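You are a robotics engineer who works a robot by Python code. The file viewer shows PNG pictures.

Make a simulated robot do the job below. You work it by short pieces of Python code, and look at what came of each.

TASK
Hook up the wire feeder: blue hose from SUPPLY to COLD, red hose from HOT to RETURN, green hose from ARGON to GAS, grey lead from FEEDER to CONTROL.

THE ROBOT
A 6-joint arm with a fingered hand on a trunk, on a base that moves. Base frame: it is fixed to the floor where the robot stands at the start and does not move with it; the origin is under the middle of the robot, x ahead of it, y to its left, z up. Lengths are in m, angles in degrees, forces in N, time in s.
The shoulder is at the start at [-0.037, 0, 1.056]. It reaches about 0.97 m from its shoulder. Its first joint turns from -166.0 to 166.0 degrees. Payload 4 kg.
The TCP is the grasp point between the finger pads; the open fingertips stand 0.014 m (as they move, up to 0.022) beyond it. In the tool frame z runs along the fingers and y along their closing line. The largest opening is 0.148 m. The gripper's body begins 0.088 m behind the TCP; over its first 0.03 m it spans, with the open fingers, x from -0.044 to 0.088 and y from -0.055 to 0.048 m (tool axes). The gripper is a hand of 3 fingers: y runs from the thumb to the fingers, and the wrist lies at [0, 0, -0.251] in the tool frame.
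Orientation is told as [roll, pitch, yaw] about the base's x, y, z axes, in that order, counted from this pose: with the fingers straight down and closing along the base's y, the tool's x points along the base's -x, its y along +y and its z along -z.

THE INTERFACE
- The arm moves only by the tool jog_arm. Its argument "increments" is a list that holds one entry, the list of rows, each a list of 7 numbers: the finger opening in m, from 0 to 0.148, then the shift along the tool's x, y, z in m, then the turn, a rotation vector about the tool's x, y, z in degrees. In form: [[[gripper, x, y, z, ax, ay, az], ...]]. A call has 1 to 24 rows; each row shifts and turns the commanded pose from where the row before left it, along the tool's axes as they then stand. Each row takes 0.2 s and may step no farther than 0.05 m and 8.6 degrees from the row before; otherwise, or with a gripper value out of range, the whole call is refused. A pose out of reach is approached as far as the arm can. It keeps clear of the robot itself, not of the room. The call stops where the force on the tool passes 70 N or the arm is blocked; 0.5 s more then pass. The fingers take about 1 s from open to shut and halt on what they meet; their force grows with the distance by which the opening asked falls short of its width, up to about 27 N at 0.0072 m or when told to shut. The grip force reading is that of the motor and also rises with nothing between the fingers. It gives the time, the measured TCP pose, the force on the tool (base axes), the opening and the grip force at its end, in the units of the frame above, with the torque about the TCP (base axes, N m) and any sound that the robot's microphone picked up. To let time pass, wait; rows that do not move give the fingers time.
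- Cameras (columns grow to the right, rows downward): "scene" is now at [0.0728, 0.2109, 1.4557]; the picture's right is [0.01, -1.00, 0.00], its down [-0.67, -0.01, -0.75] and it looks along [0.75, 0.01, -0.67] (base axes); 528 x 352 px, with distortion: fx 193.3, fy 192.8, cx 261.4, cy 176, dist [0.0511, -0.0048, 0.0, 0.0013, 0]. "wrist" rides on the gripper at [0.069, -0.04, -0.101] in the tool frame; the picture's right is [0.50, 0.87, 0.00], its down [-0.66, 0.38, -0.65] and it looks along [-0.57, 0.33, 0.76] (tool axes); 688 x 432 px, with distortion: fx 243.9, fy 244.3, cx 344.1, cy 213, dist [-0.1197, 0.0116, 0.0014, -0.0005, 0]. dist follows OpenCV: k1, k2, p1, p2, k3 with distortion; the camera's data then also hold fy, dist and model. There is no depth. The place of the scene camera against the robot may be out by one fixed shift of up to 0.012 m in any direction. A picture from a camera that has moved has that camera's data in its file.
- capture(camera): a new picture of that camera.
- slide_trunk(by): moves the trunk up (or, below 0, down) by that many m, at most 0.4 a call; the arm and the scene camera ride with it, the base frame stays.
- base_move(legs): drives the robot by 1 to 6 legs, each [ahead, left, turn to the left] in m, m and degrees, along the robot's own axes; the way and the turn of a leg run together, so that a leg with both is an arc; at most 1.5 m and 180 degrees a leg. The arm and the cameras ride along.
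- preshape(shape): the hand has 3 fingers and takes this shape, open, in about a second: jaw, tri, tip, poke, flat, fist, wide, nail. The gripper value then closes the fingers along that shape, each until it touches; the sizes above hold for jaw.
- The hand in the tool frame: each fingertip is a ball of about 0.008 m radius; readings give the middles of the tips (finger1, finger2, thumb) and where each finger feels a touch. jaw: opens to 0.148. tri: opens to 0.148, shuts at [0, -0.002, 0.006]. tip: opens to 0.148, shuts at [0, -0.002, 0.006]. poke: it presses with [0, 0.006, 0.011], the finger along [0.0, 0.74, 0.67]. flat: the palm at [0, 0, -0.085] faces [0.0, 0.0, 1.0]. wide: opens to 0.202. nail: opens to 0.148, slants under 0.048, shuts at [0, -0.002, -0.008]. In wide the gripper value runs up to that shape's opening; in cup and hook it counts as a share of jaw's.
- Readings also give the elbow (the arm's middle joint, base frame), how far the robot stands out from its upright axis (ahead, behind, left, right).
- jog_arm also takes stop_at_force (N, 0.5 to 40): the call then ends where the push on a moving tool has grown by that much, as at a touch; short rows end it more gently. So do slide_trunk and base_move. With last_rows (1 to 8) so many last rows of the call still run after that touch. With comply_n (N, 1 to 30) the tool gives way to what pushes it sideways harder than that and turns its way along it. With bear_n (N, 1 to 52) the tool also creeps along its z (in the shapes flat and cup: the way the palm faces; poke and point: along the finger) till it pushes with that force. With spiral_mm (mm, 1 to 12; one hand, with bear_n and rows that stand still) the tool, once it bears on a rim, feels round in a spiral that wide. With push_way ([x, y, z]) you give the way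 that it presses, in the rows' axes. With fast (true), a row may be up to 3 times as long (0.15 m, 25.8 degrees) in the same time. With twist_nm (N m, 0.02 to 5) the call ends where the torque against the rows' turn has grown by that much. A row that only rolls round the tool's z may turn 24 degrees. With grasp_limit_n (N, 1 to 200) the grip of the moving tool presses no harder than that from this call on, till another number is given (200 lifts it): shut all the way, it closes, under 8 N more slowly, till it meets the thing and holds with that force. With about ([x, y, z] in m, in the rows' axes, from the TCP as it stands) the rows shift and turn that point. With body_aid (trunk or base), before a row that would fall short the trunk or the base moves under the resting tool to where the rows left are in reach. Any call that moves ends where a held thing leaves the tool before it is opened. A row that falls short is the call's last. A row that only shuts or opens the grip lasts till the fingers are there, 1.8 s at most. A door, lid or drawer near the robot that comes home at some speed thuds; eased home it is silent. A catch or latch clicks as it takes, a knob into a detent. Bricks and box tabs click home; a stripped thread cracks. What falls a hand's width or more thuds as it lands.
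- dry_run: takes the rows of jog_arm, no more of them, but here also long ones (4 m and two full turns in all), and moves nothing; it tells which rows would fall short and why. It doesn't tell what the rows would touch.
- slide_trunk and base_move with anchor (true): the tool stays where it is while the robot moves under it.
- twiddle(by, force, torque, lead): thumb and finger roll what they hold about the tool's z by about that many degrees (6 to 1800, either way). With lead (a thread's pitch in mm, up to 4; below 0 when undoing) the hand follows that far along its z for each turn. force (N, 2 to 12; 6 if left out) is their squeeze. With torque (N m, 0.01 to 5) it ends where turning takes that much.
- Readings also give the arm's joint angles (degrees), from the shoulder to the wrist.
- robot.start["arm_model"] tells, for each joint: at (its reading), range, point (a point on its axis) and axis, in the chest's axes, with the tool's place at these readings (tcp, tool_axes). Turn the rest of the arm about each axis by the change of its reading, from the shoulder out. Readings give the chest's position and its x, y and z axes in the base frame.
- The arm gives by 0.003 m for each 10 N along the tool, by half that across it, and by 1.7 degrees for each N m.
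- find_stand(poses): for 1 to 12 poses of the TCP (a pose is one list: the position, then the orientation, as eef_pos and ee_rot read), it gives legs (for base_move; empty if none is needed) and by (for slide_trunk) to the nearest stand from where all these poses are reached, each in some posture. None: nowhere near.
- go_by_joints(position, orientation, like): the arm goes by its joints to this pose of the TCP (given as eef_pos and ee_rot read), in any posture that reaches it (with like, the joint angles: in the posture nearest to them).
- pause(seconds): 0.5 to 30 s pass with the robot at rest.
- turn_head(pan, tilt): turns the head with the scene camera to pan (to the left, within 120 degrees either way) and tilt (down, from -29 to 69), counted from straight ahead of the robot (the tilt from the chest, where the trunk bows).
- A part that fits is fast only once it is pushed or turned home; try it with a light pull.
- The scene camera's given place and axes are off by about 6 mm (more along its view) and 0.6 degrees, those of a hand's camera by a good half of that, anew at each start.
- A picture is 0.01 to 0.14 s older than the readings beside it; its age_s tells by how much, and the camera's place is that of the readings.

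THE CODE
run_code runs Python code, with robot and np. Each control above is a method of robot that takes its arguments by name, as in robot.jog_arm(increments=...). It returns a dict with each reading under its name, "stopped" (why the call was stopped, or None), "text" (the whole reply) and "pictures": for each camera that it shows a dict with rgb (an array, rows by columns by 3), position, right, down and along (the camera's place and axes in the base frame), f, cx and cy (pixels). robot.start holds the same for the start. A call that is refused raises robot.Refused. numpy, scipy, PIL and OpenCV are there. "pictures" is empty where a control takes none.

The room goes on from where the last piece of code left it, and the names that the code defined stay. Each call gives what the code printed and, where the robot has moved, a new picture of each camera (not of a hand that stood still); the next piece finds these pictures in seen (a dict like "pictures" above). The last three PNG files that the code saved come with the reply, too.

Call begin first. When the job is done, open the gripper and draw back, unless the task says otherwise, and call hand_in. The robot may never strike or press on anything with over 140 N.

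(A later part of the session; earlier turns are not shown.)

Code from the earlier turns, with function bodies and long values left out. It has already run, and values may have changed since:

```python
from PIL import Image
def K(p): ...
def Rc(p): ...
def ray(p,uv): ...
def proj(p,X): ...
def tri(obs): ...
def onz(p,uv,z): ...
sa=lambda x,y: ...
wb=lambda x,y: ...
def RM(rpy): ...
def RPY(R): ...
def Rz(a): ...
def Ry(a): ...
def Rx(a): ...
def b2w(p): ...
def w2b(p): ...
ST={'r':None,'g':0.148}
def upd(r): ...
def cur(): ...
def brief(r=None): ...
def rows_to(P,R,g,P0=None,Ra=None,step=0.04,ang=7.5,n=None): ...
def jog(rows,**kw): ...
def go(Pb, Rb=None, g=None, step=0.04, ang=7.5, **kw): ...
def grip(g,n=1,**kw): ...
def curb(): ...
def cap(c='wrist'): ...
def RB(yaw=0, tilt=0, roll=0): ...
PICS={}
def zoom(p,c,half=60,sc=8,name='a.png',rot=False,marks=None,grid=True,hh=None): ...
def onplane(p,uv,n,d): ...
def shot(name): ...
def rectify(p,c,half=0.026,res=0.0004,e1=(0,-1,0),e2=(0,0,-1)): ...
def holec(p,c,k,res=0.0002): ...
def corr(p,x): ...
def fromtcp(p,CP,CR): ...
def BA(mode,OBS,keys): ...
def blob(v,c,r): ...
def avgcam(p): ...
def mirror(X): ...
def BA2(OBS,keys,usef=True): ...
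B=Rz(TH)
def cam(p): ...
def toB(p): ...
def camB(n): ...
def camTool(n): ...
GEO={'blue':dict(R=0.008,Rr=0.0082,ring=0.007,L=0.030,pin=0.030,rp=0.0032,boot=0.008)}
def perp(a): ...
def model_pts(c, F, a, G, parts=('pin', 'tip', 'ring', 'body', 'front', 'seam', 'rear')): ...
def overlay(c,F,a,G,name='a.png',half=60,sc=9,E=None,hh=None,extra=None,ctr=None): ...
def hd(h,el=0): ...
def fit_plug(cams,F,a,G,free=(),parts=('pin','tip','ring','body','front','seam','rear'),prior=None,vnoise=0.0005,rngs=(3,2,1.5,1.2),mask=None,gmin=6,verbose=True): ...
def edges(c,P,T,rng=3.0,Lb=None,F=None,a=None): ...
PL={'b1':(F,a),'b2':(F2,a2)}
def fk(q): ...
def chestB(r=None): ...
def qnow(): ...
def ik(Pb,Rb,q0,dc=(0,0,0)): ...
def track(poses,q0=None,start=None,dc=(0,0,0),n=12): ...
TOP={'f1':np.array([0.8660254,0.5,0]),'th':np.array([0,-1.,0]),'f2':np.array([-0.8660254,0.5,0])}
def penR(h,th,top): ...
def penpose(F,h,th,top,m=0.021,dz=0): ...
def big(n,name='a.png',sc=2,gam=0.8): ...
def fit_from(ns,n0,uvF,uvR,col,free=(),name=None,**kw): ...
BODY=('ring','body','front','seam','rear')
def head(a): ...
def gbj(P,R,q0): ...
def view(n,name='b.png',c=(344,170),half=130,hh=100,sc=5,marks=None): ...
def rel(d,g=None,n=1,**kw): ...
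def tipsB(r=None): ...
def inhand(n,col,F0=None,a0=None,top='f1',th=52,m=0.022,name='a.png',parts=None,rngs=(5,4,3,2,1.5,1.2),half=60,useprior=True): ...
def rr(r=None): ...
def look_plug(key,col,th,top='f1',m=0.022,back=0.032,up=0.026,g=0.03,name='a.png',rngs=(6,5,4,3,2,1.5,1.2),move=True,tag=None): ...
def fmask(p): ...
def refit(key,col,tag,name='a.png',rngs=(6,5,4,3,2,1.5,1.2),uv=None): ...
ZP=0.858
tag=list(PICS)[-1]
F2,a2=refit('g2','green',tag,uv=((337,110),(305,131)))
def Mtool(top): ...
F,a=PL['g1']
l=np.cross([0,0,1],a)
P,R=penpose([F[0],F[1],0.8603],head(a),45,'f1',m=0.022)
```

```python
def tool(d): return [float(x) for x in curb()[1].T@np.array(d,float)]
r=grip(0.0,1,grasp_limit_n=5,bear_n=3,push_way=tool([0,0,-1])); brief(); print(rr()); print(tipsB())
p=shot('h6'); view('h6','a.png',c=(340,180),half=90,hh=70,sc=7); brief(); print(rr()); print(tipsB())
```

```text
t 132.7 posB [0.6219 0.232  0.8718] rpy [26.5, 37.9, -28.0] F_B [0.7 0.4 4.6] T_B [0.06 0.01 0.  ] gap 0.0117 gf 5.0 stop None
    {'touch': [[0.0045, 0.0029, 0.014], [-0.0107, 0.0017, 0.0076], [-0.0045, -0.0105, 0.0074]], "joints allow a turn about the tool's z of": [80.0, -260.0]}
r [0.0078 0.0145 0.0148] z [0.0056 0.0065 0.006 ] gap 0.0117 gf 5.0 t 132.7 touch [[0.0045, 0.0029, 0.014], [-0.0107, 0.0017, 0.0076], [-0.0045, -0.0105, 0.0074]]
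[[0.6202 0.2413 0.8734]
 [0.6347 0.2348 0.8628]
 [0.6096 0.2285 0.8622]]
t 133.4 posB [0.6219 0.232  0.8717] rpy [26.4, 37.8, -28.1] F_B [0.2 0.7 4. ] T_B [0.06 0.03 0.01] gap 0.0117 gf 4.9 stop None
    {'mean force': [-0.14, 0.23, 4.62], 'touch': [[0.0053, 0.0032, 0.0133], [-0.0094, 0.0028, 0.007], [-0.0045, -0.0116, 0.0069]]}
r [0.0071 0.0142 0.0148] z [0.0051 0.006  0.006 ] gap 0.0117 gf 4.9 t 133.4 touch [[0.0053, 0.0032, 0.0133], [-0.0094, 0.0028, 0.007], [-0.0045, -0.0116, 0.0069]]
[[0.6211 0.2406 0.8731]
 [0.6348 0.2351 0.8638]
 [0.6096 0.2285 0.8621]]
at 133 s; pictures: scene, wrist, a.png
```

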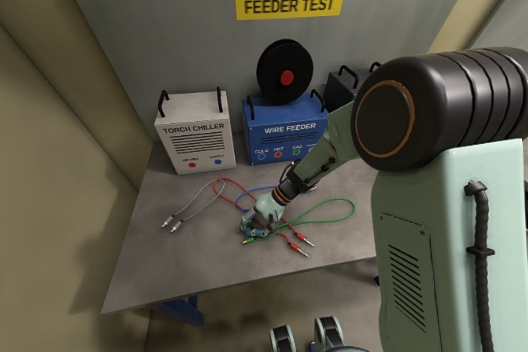

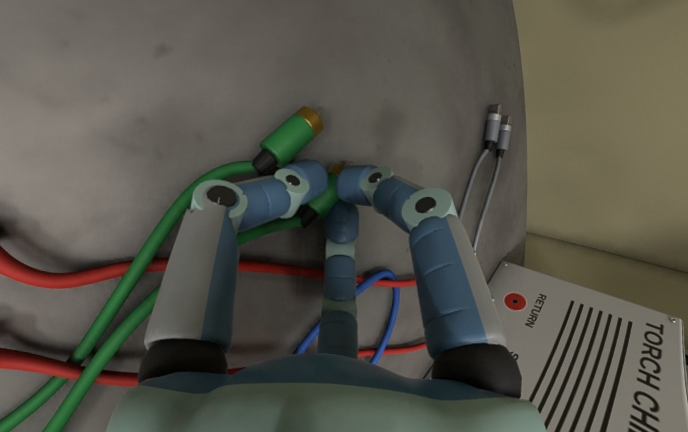

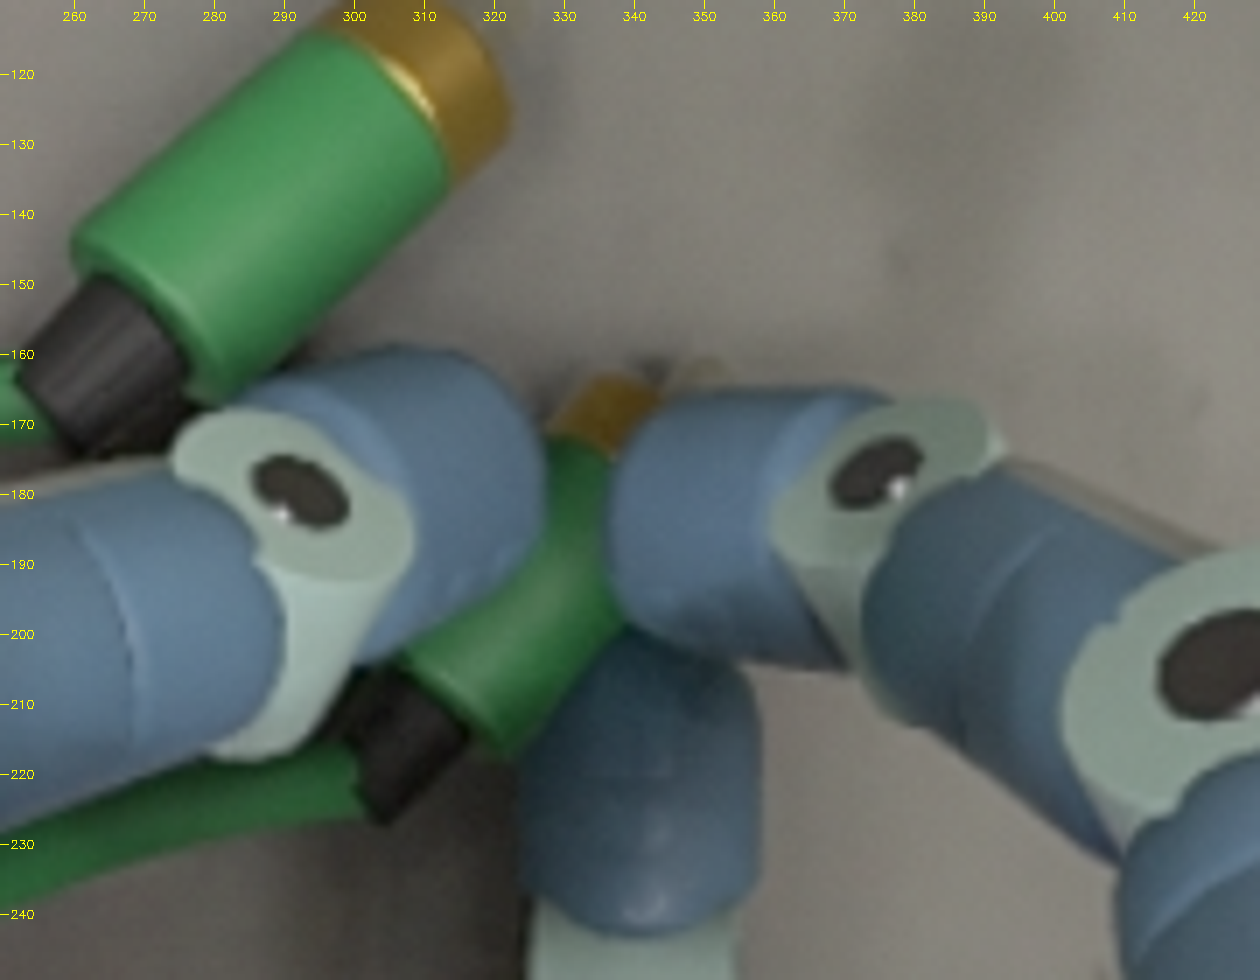

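```python
r=rel([0,0,0.012],n=3); brief(); print(rr())
p=shot('h7'); view('h7','a.png',c=(340,180),half=90,hh=70,sc=7); brief(); print(rr()); print(tipsB())
```

```text
t 134.4 posB [0.6239 0.2315 0.8812] rpy [26.3, 37.7, -28.2] F_B [-0.7 -0.8 -0.7] T_B [-0.05 -0.01  0.03] gap 0.0111 gf 3.5 stop None
    {'touch': [[0.0006, 0.0005, 0.0111], [-0.0114, 0.0018, 0.0079], [-0.0046, -0.0113, 0.0072]], "joints allow a turn about the tool's z of": [70.0, -260.0]}
r [0.0057 0.0149 0.0148] z [0.0047 0.0061 0.006 ] gap 0.0111 gf 3.5 t 134.4 touch [[0.0006, 0.0005, 0.0111], [-0.0114, 0.0018, 0.0079], [-0.0046, -0.0113, 0.0072]]
t 135.0 posB [0.624  0.2315 0.8812] rpy [26.3, 37.7, -28.2] F_B [0.2 0.1 0.2] T_B [-0.03  0.02 -0.01] gap 0.0112 gf 3.5 stop None
    {'mean force': [0.28, -0.26, 0.24], 'touch': [[0.0013, 0.0011, 0.0111], [-0.0111, 0.0019, 0.0068], [-0.0042, -0.0111, 0.0069]]}
r [0.0057 0.014  0.0163] z [0.0047 0.0056 0.0062] gap 0.0112 gf 3.5 t 135.0 touch [[0.0013, 0.0011, 0.0111], [-0.0111, 0.0019, 0.0068], [-0.0042, -0.0111, 0.0069]]
[[0.6219 0.2385 0.8819]
 [0.6363 0.2331 0.8725]
 [0.6104 0.2274 0.8711]]
at 135 s; pictures: scene, wrist, a.png
```

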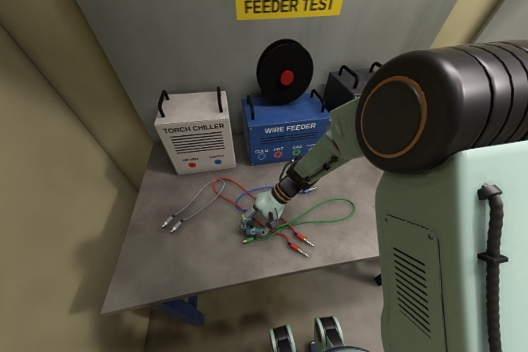

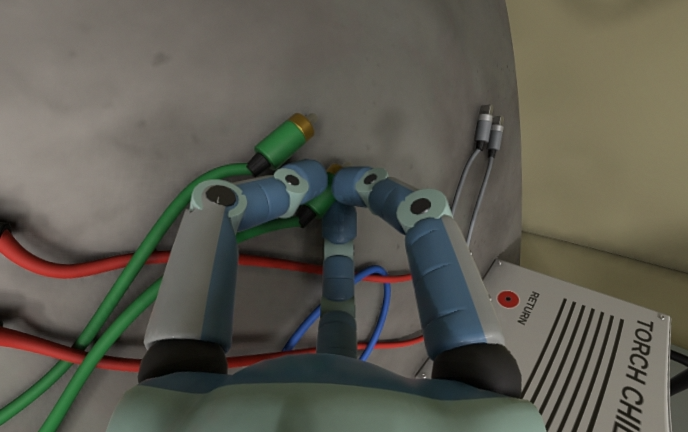

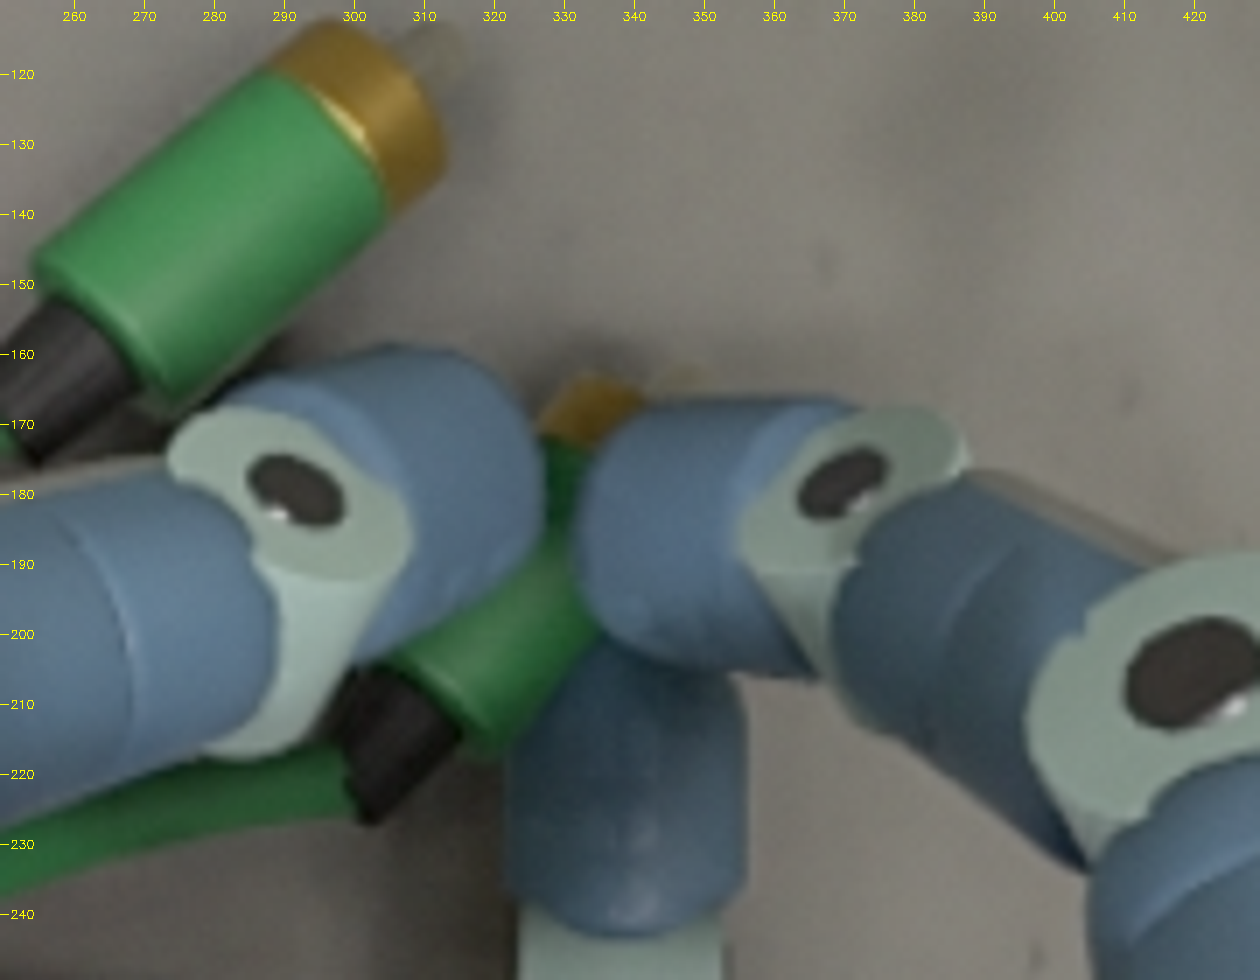

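```python
ims=[]
for lim in (10,16,200):
    r=grip(0.0,2,grasp_limit_n=lim); print(lim,rr(),r['stopped'])
    p=shot('h8'); ims.append(view('h8',None,c=(335,190),half=45,hh=45,sc=5)); print('   ',rr())
Image.fromarray(np.hstack(ims)).save('a.png')
```

```text
STOP stopped in row 2: the held thing left the tool; the commanded pose is now the measured one
10 r [0.0055 0.0099 0.0103] z [0.0065 0.0069 0.0075] gap 0.0000 gf 0.2 t 136.9 touch None stopped in row 2: the held thing left the tool; the commanded pose is now the measured one
    r [0.0055 0.0083 0.0088] z [0.0065 0.006  0.0054] gap 0.0000 gf 4.6 t 137.5 touch None
16 r [0.0055 0.0079 0.0068] z [0.0065 0.0063 0.0063] gap 0.0000 gf 6.8 t 138.1 touch None None
    r [0.0055 0.0079 0.0068] z [0.0065 0.0063 0.0063] gap 0.0000 gf 11.2 t 138.7 touch None
200 r [0.0052 0.0068 0.0058] z [0.0057 0.0059 0.0047] gap 0.0000 gf 26.9 t 139.5 touch None None
    r [0.0052 0.0068 0.0058] z [0.0057 0.0059 0.0047] gap 0.0000 gf 27.4 t 140.0 touch None
at 140 s; pictures: scene, wrist, a.png
```

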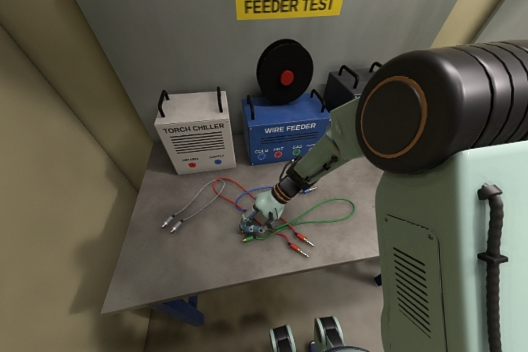

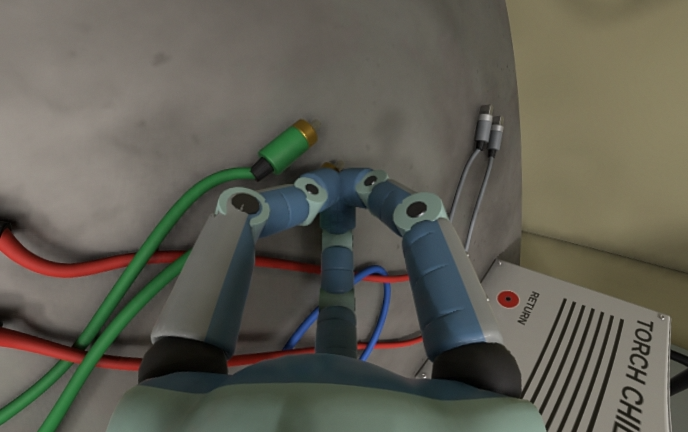

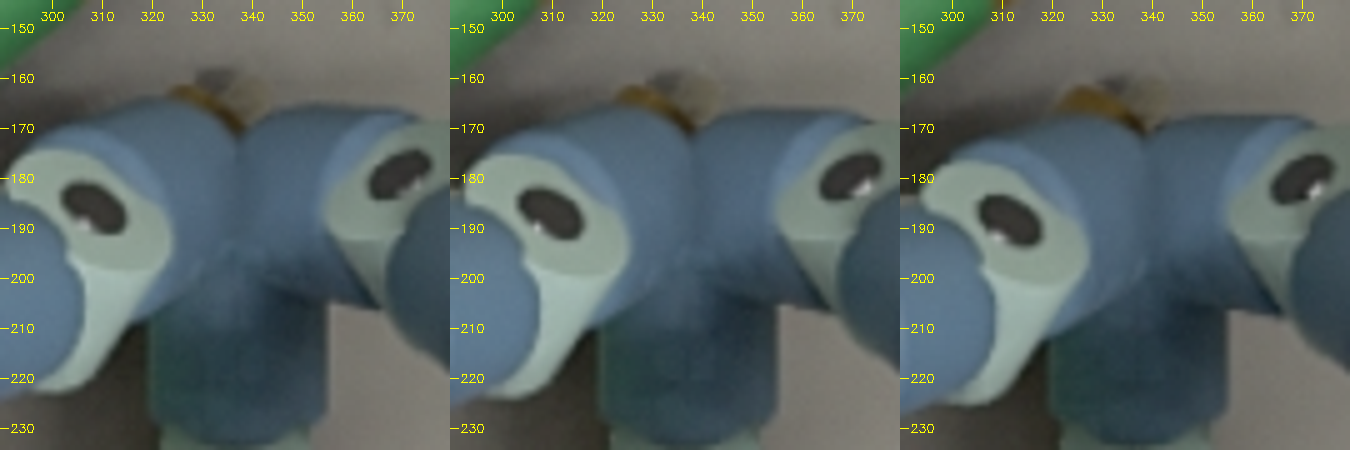

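```python
r=rel([0,0,0.012],g=0.03,n=2,grasp_limit_n=200)
F,a=look_plug('g1','green',47,m=0.024,g=0.03,rngs=(9,7,5,4,3,2,1.5,1.2))
tag=list(PICS)[-1]
```

```text
F [0.6195 0.2486 0.8578] a [-0.1776  0.9841 -0.0063] head 100.2 el -0.4 {} sd [0.0002 0.0003 0.0004] [0.5 0.6] cost 4.0 n [59]
at 142 s; pictures: scene, wrist, a.png
```

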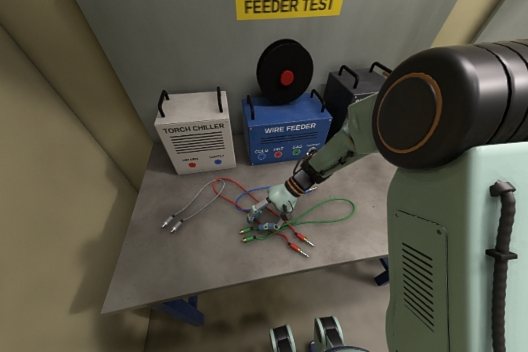

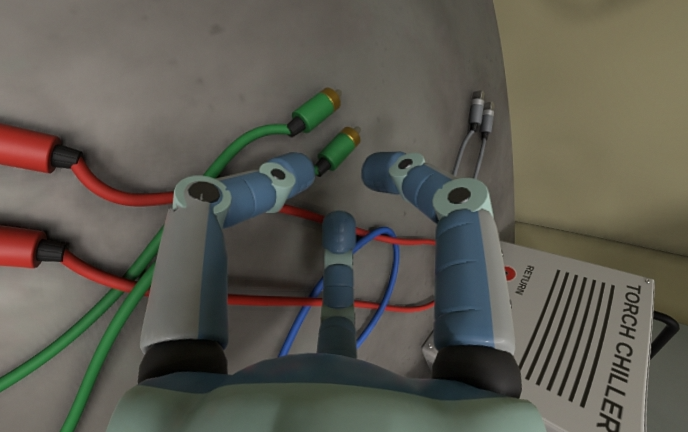

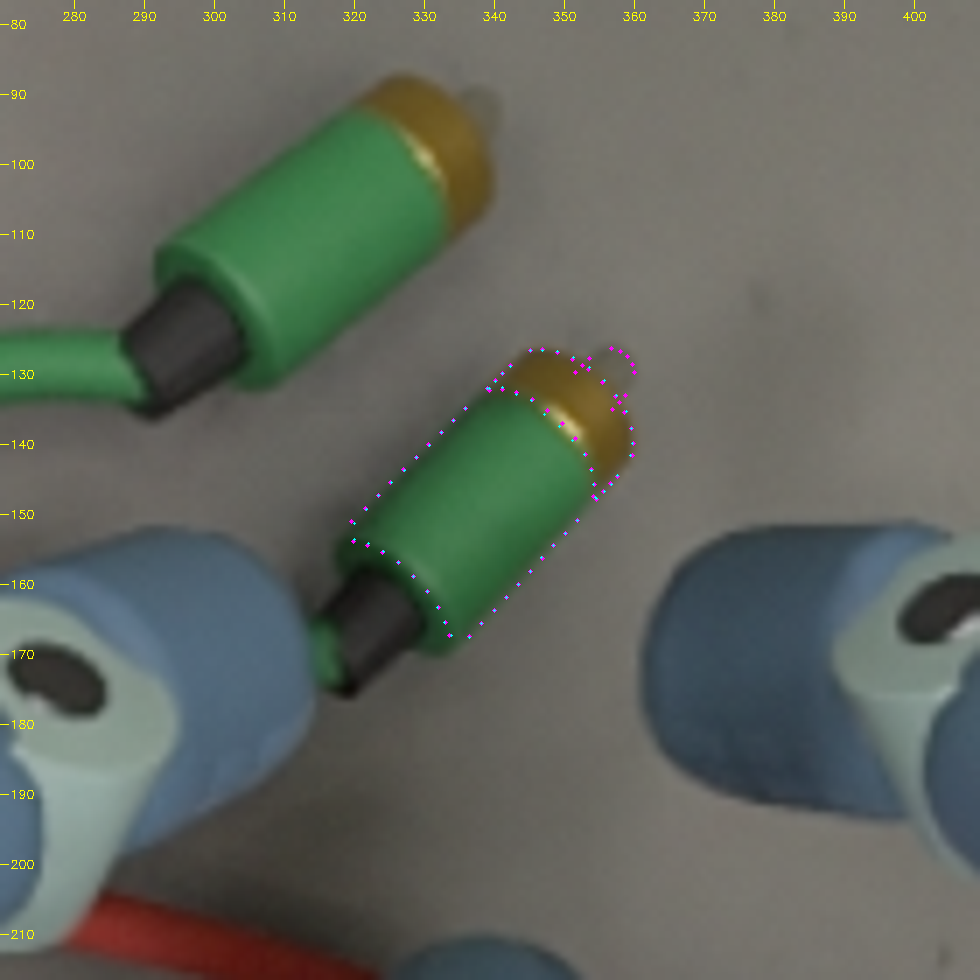

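```python
def Mtool(top): return -0.0082*TOP[top]+np.array([0,0,0.006])
def straddle(key,th,top='f1',m=0.023,g=0.021,lat=0.0,press=4):
    F,a=PL[key]; l=np.cross([0,0,1],a)
    P,R=penpose([F[0],F[1],0.8600],head(a),th,top,m=m)
    r=go(P+[0,0,0.024]+l*lat,R,g=g,step=0.02); r=upd(robot.pause(seconds=0.8)); print(rr())
    r=go(P+[0,0,0.008]+l*lat/2,R,step=0.004,stop_at_force=3)
    if r['stopped']: brief(); return r
    r=rel(np.array([0,0,-0.012])-l*lat/2,n=8,stop_at_force=press); print(tipsB()); print(rr())
    return r
r=straddle('g1',47,lat=-0.001)
p=shot('h5'); view('h5','a.png',c=(340,180),half=90,hh=70,sc=7); brief(); print(tipsB())
```

```text
r [0.0171 0.0184 0.0178] z [0.0057 0.0058 0.0058] gap 0.0208 gf 0.0 t 143.9 touch None
STOP stopped in row 8: the force on the tool changed by as much as was asked; the commanded pose now lies on the row's line, as far along as the tool got
[[0.6219 0.2425 0.8796]
 [0.6406 0.2279 0.8603]
 [0.6097 0.2223 0.8604]]
r [0.0171 0.0184 0.0178] z [0.0057 0.0058 0.0058] gap 0.0210 gf 0.0 t 147.3 touch [None, None, [-0.0032, -0.0188, 0.0143]]
t 147.8 posB [0.6246 0.2268 0.8709] rpy [28.2, 39.5, -27.7] F_B [0.1 0.6 1.3] T_B [-0.04  0.06  0.02] gap 0.0209 gf 0.1 stop None
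    {'mean force': [0.26, -0.19, 1.87], 'touch': [None, None, [-0.0041, -0.019, 0.0139]]}
[[0.622  0.2425 0.8796]
 [0.6407 0.2279 0.8603]
 [0.6098 0.2222 0.8604]]
at 148 s; pictures: scene, wrist, a.png
```

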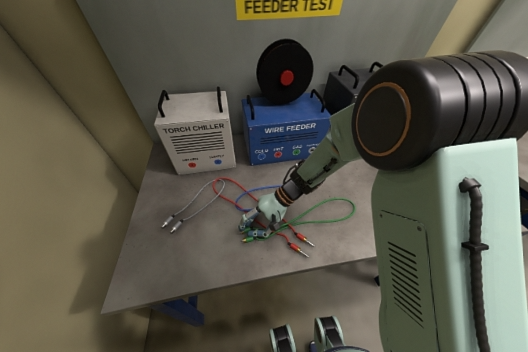

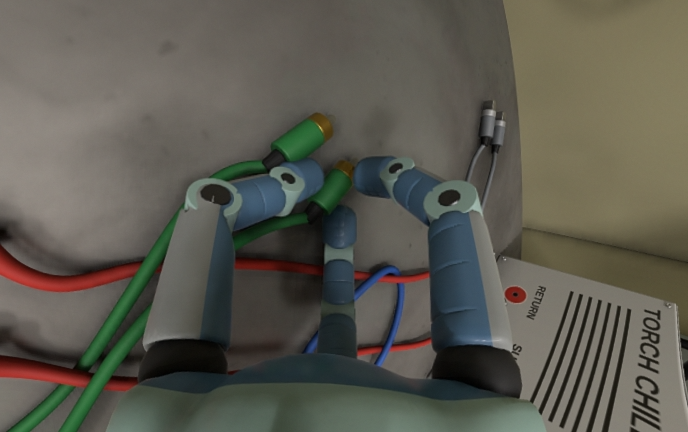

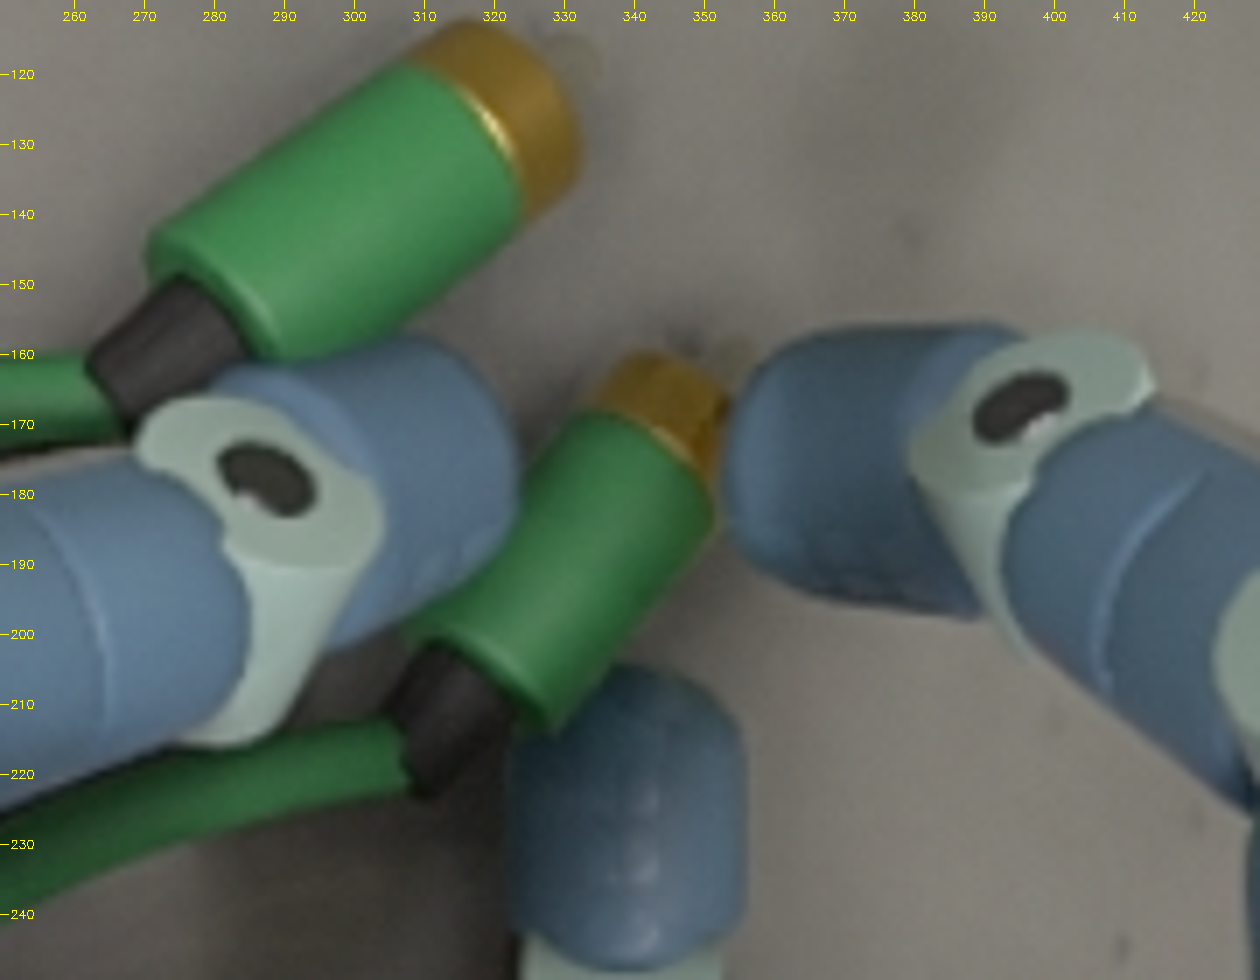

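```python
r=grip(0.021,4,bear_n=6,push_way=tool([0,0,-1]),grasp_limit_n=6); brief(); print(tipsB())
r=grip(0.0,1,grasp_limit_n=6,bear_n=6,push_way=tool([0,0,-1])); brief(); print(rr()); print(tipsB())
p=shot('h6'); i1=view('h6',None,c=(335,190),half=50,hh=50,sc=6); print(rr()); print(tipsB())
r=rel([0,0,0.012],n=3); print(rr())
p=shot('h7'); i2=view('h7',None,c=(335,190),half=50,hh=50,sc=6); brief(); print(rr()); print(tipsB())
Image.fromarray(np.hstack([i1,i2])).save('a.png')
```

```text
t 149.2 posB [0.6241 0.2264 0.8707] rpy [28.2, 39.7, -27.7] F_B [-0.9 -0.2  6.7] T_B [0.01 0.1  0.02] gap 0.0198 gf 0.0 stop None
    {'mean force': [-0.31, -0.01, 5.3], 'touch': [None, None, [-0.005, -0.0175, 0.0141]], "joints allow a turn about the tool's z of": [80.0, -260.0]}
[[0.6216 0.242  0.8794]
 [0.6402 0.2275 0.8601]
 [0.6093 0.2225 0.8604]]
t 149.8 posB [0.6231 0.2277 0.8692] rpy [28.2, 39.7, -27.7] F_B [-0.3  1.2  2.5] T_B [0.01 0.04 0.02] gap 0.0147 gf 0.1 stop None
    {'touch': [None, [-0.0118, 0.0042, 0.0077], [-0.0045, -0.014, 0.0115]], "joints allow a turn about the tool's z of": [80.0, -260.0]}
r [0.0112 0.018  0.0162] z [0.0062 0.007  0.0051] gap 0.0147 gf 0.1 t 149.8 touch [None, [-0.0118, 0.0042, 0.0077], [-0.0045, -0.014, 0.0115]]
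[[0.6214 0.2397 0.8732]
 [0.6389 0.2301 0.8583]
 [0.6097 0.2234 0.8598]]
r [0.0102 0.015  0.0154] z [0.0056 0.0062 0.0054] gap 0.0153 gf 6.1 t 150.5 touch [[0.0066, 0.0045, 0.0139], [-0.0103, 0.003, 0.0057], [-0.0032, -0.0115, 0.0057]]
[[0.6211 0.2385 0.8731]
 [0.6367 0.2305 0.8607]
 [0.6102 0.2241 0.8603]]
STOP stopped in row 3: the held thing left the tool; the commanded pose is now the measured one
r [0.0053 0.0112 0.0111] z [0.006  0.0063 0.0059] gap 0.0018 gf 0.1 t 152.2 touch None
t 152.8 posB [0.6243 0.2253 0.8806] rpy [28.3, 39.5, -27.7] F_B [ 0.2 -0.6  1.3] T_B [-0.01  0.02  0.  ] gap 0.0 gf 2.8 stop None
    {'mean force': [0.09, 0.07, 0.95]}
r [0.0053 0.0073 0.008 ] z [0.006  0.0069 0.0064] gap 0.0000 gf 2.8 t 152.8 touch None
[[0.623  0.2332 0.8804]
 [0.63   0.2289 0.8732]
 [0.6172 0.2259 0.8732]]
at 153 s; pictures: scene, wrist, a.png
```

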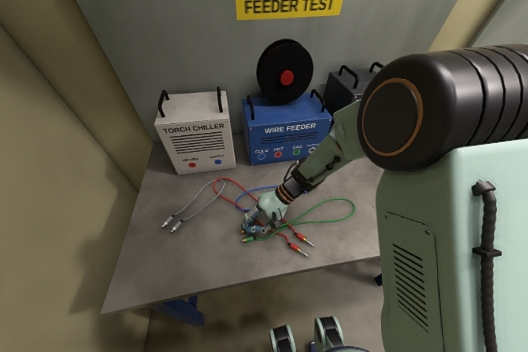

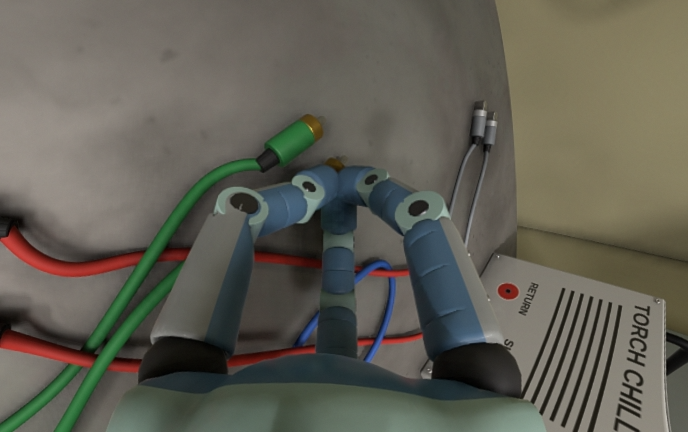

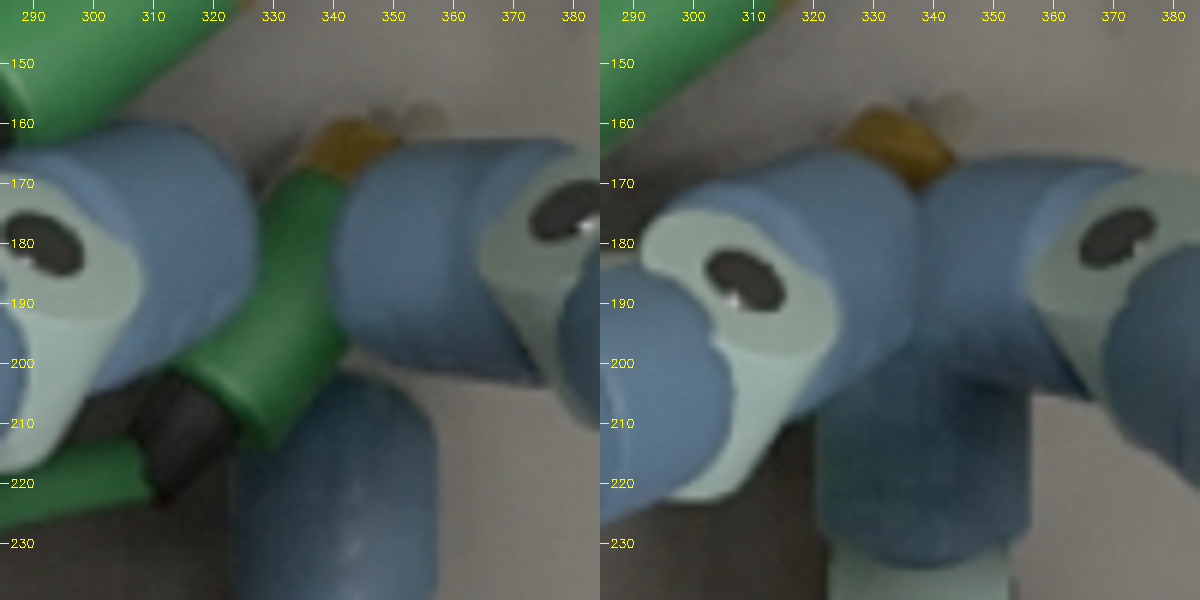

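```python
r=rel([0,0,0.012],g=0.03,n=2,grasp_limit_n=200)
F,a=look_plug('g1','green',45,m=0.023,g=0.03,rngs=(9,7,5,4,3,2,1.5,1.2),name='b.png')
r=straddle('g1',45,lat=0,g=0.022,press=3)
ims=[]
for g in (0.016,0.012,0.008):
    r=grip(g,1); print(g,rr()); 
    p=shot('h6'); print('    ',rr()); p=shot('h6'); print('    ',rr(),ST['r']['mean force']); ims.append(view('h6',None,c=(335,190),half=45,hh=45,sc=5)); print(tipsB())
Image.fromarray(np.hstack(ims)).save('a.png')
```

```text
F [0.6175 0.2485 0.8577] a [-0.1981  0.9802 -0.005 ] head 101.4 el -0.3 {} sd [0.0002 0.0003 0.0004] [0.5 0.6] cost 3.8 n [58]
r [0.0184 0.0187 0.0191] z [0.0065 0.0057 0.0053] gap 0.0219 gf 0.0 t 156.7 touch None
STOP stopped in row 8: the force on the tool changed by as much as was asked; the commanded pose now lies on the row's line, as far along as the tool got
[[0.6175 0.2454 0.8781]
 [0.6377 0.2291 0.8593]
 [0.606  0.2228 0.8592]]
r [0.0184 0.0187 0.0185] z [0.0065 0.0057 0.006 ] gap 0.0218 gf 0.3 t 159.9 touch [None, None, [-0.0051, -0.0194, 0.0154]]
0.016 r [0.0051 0.013  0.0142] z [0.0009 0.0037 0.0053] gap 0.0175 gf 8.2 t 160.8 touch [[0.0014, 0.0011, 0.0095], [-0.0087, 0.0025, 0.0063], [-0.0029, -0.0092, 0.0055]]
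     r [0.0108 0.0163 0.0152] z [0.0025 0.0053 0.0052] gap 0.0175 gf 3.2 t 161.4 touch [None, [-0.0104, 0.0039, 0.0061], [-0.0038, -0.0105, 0.0051]]
     r [0.012  0.0152 0.0152] z [0.0039 0.0054 0.0052] gap 0.0189 gf 5.4 t 161.9 touch [None, [-0.0107, 0.0029, 0.006], [-0.0038, -0.0107, 0.0062]] [0.37, 0.29, 2.31]
[[0.6185 0.2391 0.8758]
 [0.6347 0.2294 0.861 ]
 [0.6086 0.2241 0.8613]]
0.012 r [0.0036 0.0128 0.0138] z [-0.0005  0.0036  0.0056] gap 0.0162 gf 16.7 t 163.1 touch [[0.0006, -0.0003, 0.0084], [-0.011, 0.0034, 0.0082], [-0.0043, -0.0101, 0.0054]]
     r [0.0013 0.012  0.0108] z [-0.002   0.0027  0.0034] gap 0.0155 gf 15.4 t 163.7 touch [[-0.0013, -0.0001, 0.0036], [-0.0049, 0.0052, 0.0087], [-0.0031, -0.0073, 0.0045]]
     r [0.0065 0.0115 0.0112] z [0.002  0.0038 0.004 ] gap 0.0124 gf 4.9 t 164.6 touch [None, [-0.0061, 0.0053, 0.0109], [-0.002, -0.0067, 0.0076]] [0.09, -1.0, 6.63]
[[0.6208 0.2333 0.8761]
 [0.6333 0.2325 0.8703]
 [0.6128 0.2248 0.8666]]
0.008 r [0.0043 0.0108 0.0092] z [0.0016 0.0032 0.0048] gap 0.0106 gf 5.6 t 165.8 touch [None, [-0.0025, 0.0057, 0.0089], [-0.0009, -0.0052, 0.005]]
     r [0.005  0.0108 0.0097] z [0.0022 0.0044 0.0041] gap 0.0089 gf 7.5 t 166.4 touch [None, [-0.0029, 0.0055, 0.0098], [-0.0018, -0.0058, 0.0054]]
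     r [0.0058 0.011  0.0098] z [0.0036 0.0041 0.0046] gap 0.0073 gf 2.1 t 167.0 touch [None, [-0.0038, 0.006, 0.0101], [-0.002, -0.0061, 0.0072]] [0.01, -1.45, 6.67]
[[0.6207 0.2324 0.8744]
 [0.6321 0.2322 0.8712]
 [0.6138 0.2242 0.8663]]
at 167 s; pictures: scene, wrist, b.png, a.png
```

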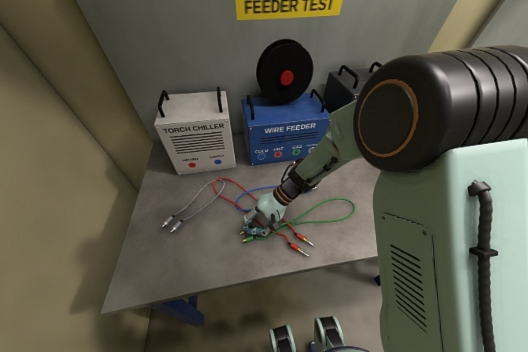

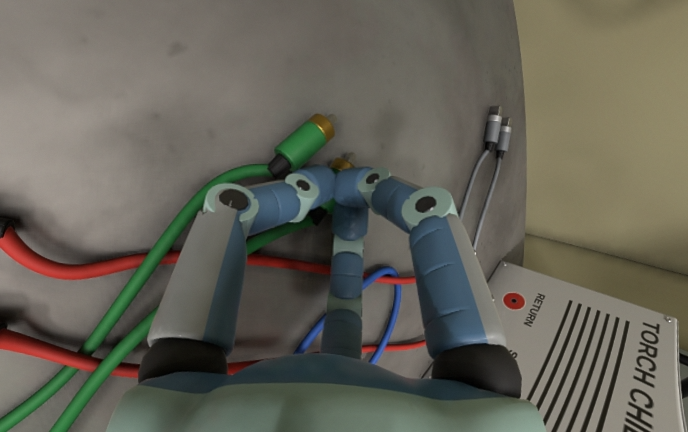

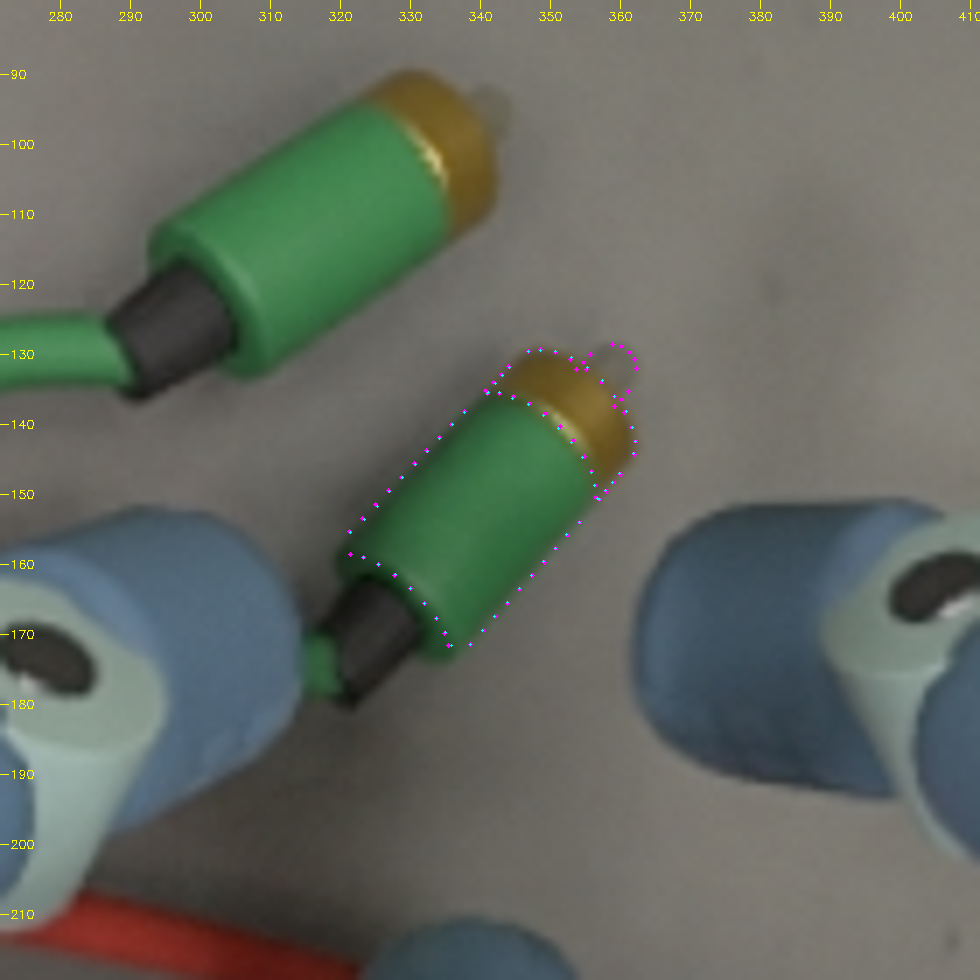

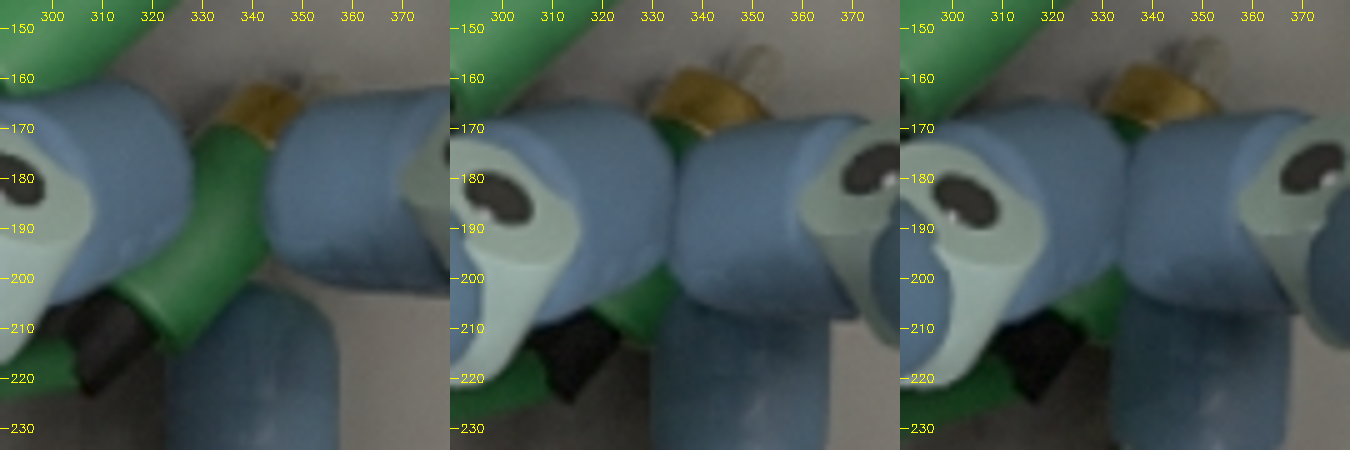

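```python
r=rel([0,0,0.004],g=0.012); r=rel([0,0,0.02],g=0.03,n=2)
F,a=look_plug('g1','green',50,m=0.022,g=0.03,rngs=(9,7,5,4,3,2,1.5,1.2),name='b.png')
r=straddle('g1',50,m=0.022,lat=0,g=0.022,press=3)
ims=[]
r=grip(0.016,1); print(rr()); 
for i in range(3): p=shot('h6'); print('    ',rr(),ST['r']['mean force'])
ims.append(view('h6',None,c=(335,190),half=45,hh=45,sc=5)); print(tipsB())
r=rel([0,0,0.012],n=3); print(rr())
for i in range(3): p=shot('h6'); print('    ',rr(),ST['r']['mean force'])
ims.append(view('h6',None,c=(335,190),half=45,hh=45,sc=5)); print(tipsB())
Image.fromarray(np.hstack(ims)).save('a.png')
```

```text
F [0.6173 0.2482 0.8577] a [-0.197   0.9803 -0.0109] head 101.4 el -0.6 {} sd [0.0002 0.0003 0.0004] [0.5 0.6] cost 4.0 n [58]
r [0.0182 0.0185 0.0188] z [0.0064 0.0055 0.006 ] gap 0.0221 gf 0.0 t 171.8 touch None
STOP stopped in row 7: the force on the tool changed by as much as was asked; the commanded pose now lies on the row's line, as far along as the tool got
[[0.6188 0.2429 0.8805]
 [0.6391 0.2279 0.8589]
 [0.6076 0.2227 0.8599]]
r [0.0182 0.0193 0.018 ] z [0.0064 0.0059 0.0061] gap 0.0221 gf 0.0 t 174.9 touch [None, None, [-0.005, -0.0203, 0.0148]]
r [0.0065 0.015  0.0153] z [0.0017 0.0045 0.0053] gap 0.0172 gf 4.7 t 175.8 touch [[0.0028, 0.001, 0.0093], [-0.0101, 0.0031, 0.0055], [-0.0023, -0.0097, 0.0062]]
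     r [0.0115 0.0164 0.0152] z [0.0044 0.0047 0.005 ] gap 0.0187 gf 6.6 t 176.4 touch [None, [-0.0112, 0.0019, 0.0064], [-0.0034, -0.0111, 0.006]] [0.09, -0.26, 0.21]
     r [0.0062 0.0148 0.0152] z [0.0022 0.0048 0.005 ] gap 0.0164 gf 3.5 t 176.9 touch [None, [-0.0107, 0.003, 0.0056], [-0.0029, -0.0114, 0.0063]] [0.01, -0.37, 0.02]
     r [0.0106 0.0165 0.0152] z [0.004 0.005 0.005] gap 0.0170 gf 2.8 t 177.8 touch [None, [-0.0127, 0.0018, 0.0058], [-0.004, -0.0104, 0.006]] [0.29, -0.28, 0.53]
[[0.6204 0.2365 0.8763]
 [0.6371 0.2284 0.8614]
 [0.6098 0.2233 0.8618]]
r [0.0106 0.0158 0.0152] z [0.004  0.0063 0.005 ] gap 0.0170 gf 2.9 t 178.6 touch [None, [-0.0116, 0.0024, 0.0058], [-0.0041, -0.012, 0.0057]]
     r [0.0106 0.0158 0.0152] z [0.004  0.0063 0.005 ] gap 0.0170 gf 2.8 t 179.1 touch [None, [-0.0119, 0.0011, 0.0065], [-0.004, -0.0111, 0.006]] [0.15, 0.25, -0.03]
     r [0.0106 0.016  0.0152] z [0.004  0.0046 0.005 ] gap 0.0168 gf 3.5 t 179.6 touch [None, [-0.0109, 0.0021, 0.006], [-0.0039, -0.0114, 0.0061]] [-0.07, -0.04, -0.53]
     r [0.0085 0.0151 0.0152] z [0.0024 0.0056 0.005 ] gap 0.0167 gf 4.8 t 180.2 touch [None, [-0.0112, 0.0023, 0.0061], [-0.0032, -0.0107, 0.0062]] [0.08, 0.19, -0.01]
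[[0.6216 0.2359 0.8864]
 [0.6362 0.2313 0.8726]
 [0.6101 0.2252 0.8725]]
at 181 s; pictures: scene, wrist, b.png, a.png
```

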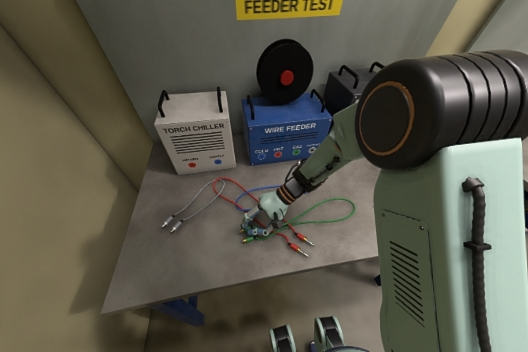

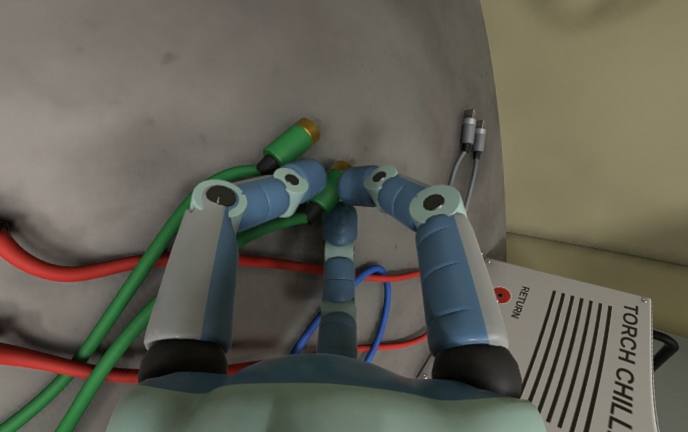

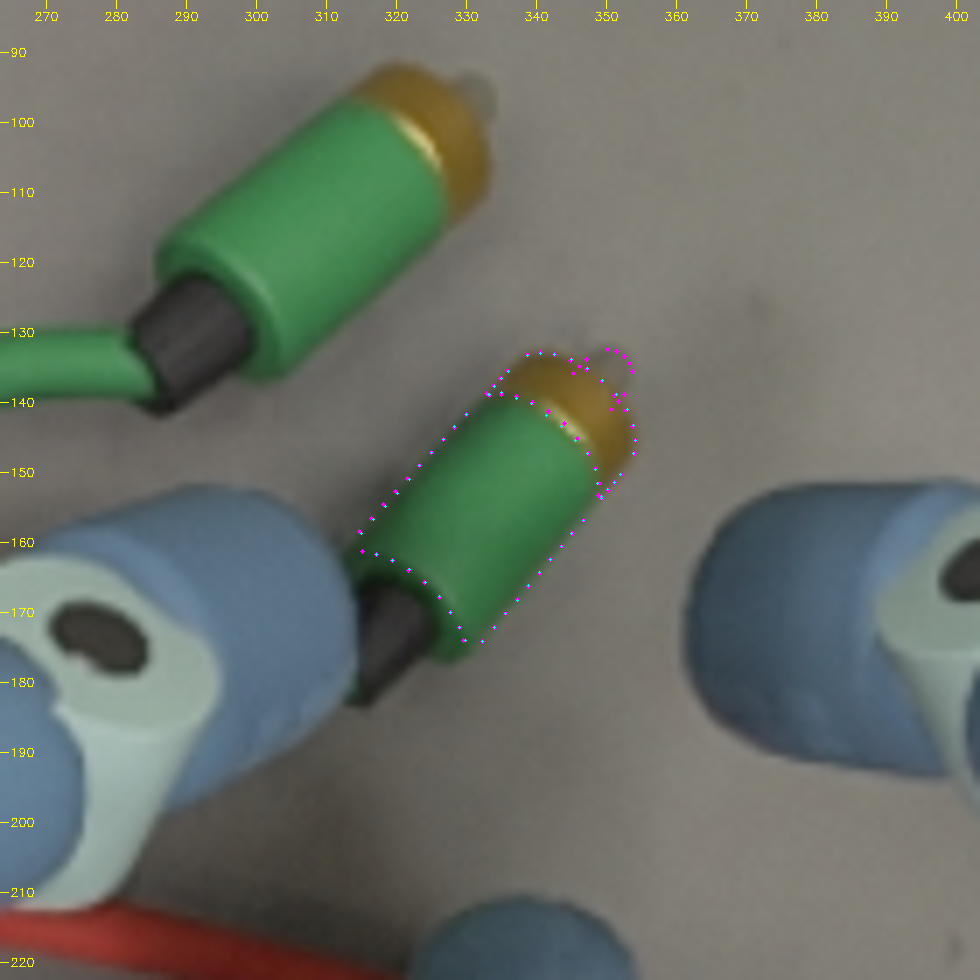

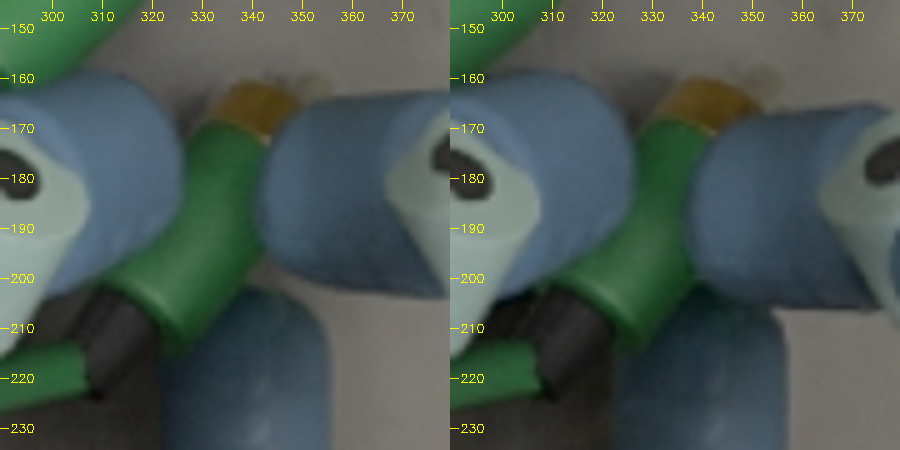

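```python
r=upd(robot.pause(seconds=3)); print(rr())
ims=[]
def peek(): 
    p=shot('h6'); print('    ',rr(),w2b(ST['r']['mean force'])); ims.append(view('h6',None,c=(335,185),half=45,hh=45,sc=4))
peek()
r=rel([0,0,0.035],n=4); peek()
track([penpose([0.66,0.10,0.91],60,50,'f1'),penpose([0.72,-0.1,0.91],10,50,'f1'),penpose([0.74,-0.25,0.86],0,50,'f1')])
r=go(*penpose([0.67,0.13,0.92],70,50,'f1'),step=0.012,ang=3); peek()
Image.fromarray(np.hstack(ims)).save('a.png')
```

```text
r [0.0114 0.0156 0.0158] z [0.0054 0.0056 0.0057] gap 0.0171 gf 3.3 t 184.7 touch [None, [-0.0118, 0.0017, 0.0062], [-0.0038, -0.0112, 0.0076]]
     r [0.01   0.0152 0.0158] z [0.0036 0.0061 0.0057] gap 0.0158 gf 1.4 t 185.2 touch [None, [-0.0116, 0.0024, 0.0069], [-0.0038, -0.0108, 0.0063]] [ 0.256  -0.1448  0.16  ]
     r [0.0164 0.0159 0.0161] z [0.0063 0.0058 0.0057] gap 0.0165 gf 0.1 t 187.1 touch None [-0.0712 -0.0976  0.    ]
q [  21.   14.  133. -100.  -54.   89.] margin [143.  98.  14.  44.  54.  79.] min|q5| 54 err 0.0 elbow [ 0.4  -0.    1.38] wrist [ 0.55 -0.08  1.08]
q [ 33.  14. 136. -63. -41.  89.] margin [131.  97.  10.  67.  62.  83.] min|q5| 41 err 0.0 elbow [ 0.39 -0.02  1.39] wrist [ 0.51 -0.14  1.08]
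q [ 44.  29. 120. -65. -42.  92.] margin [120.  89.  12.  99.  73.  80.] min|q5| 41 err 0.0 elbow [ 0.43 -0.1   1.33] wrist [ 0.53 -0.25  1.03]
STOP stopped in row 2: the held thing left the tool; the commanded pose is now the measured one
     r [0.0164 0.0159 0.0161] z [0.0063 0.0058 0.0057] gap 0.0165 gf 0.0 t 188.3 touch None [0.3268 0.198  0.21  ]
at 188 s; pictures: scene, wrist, a.png
```

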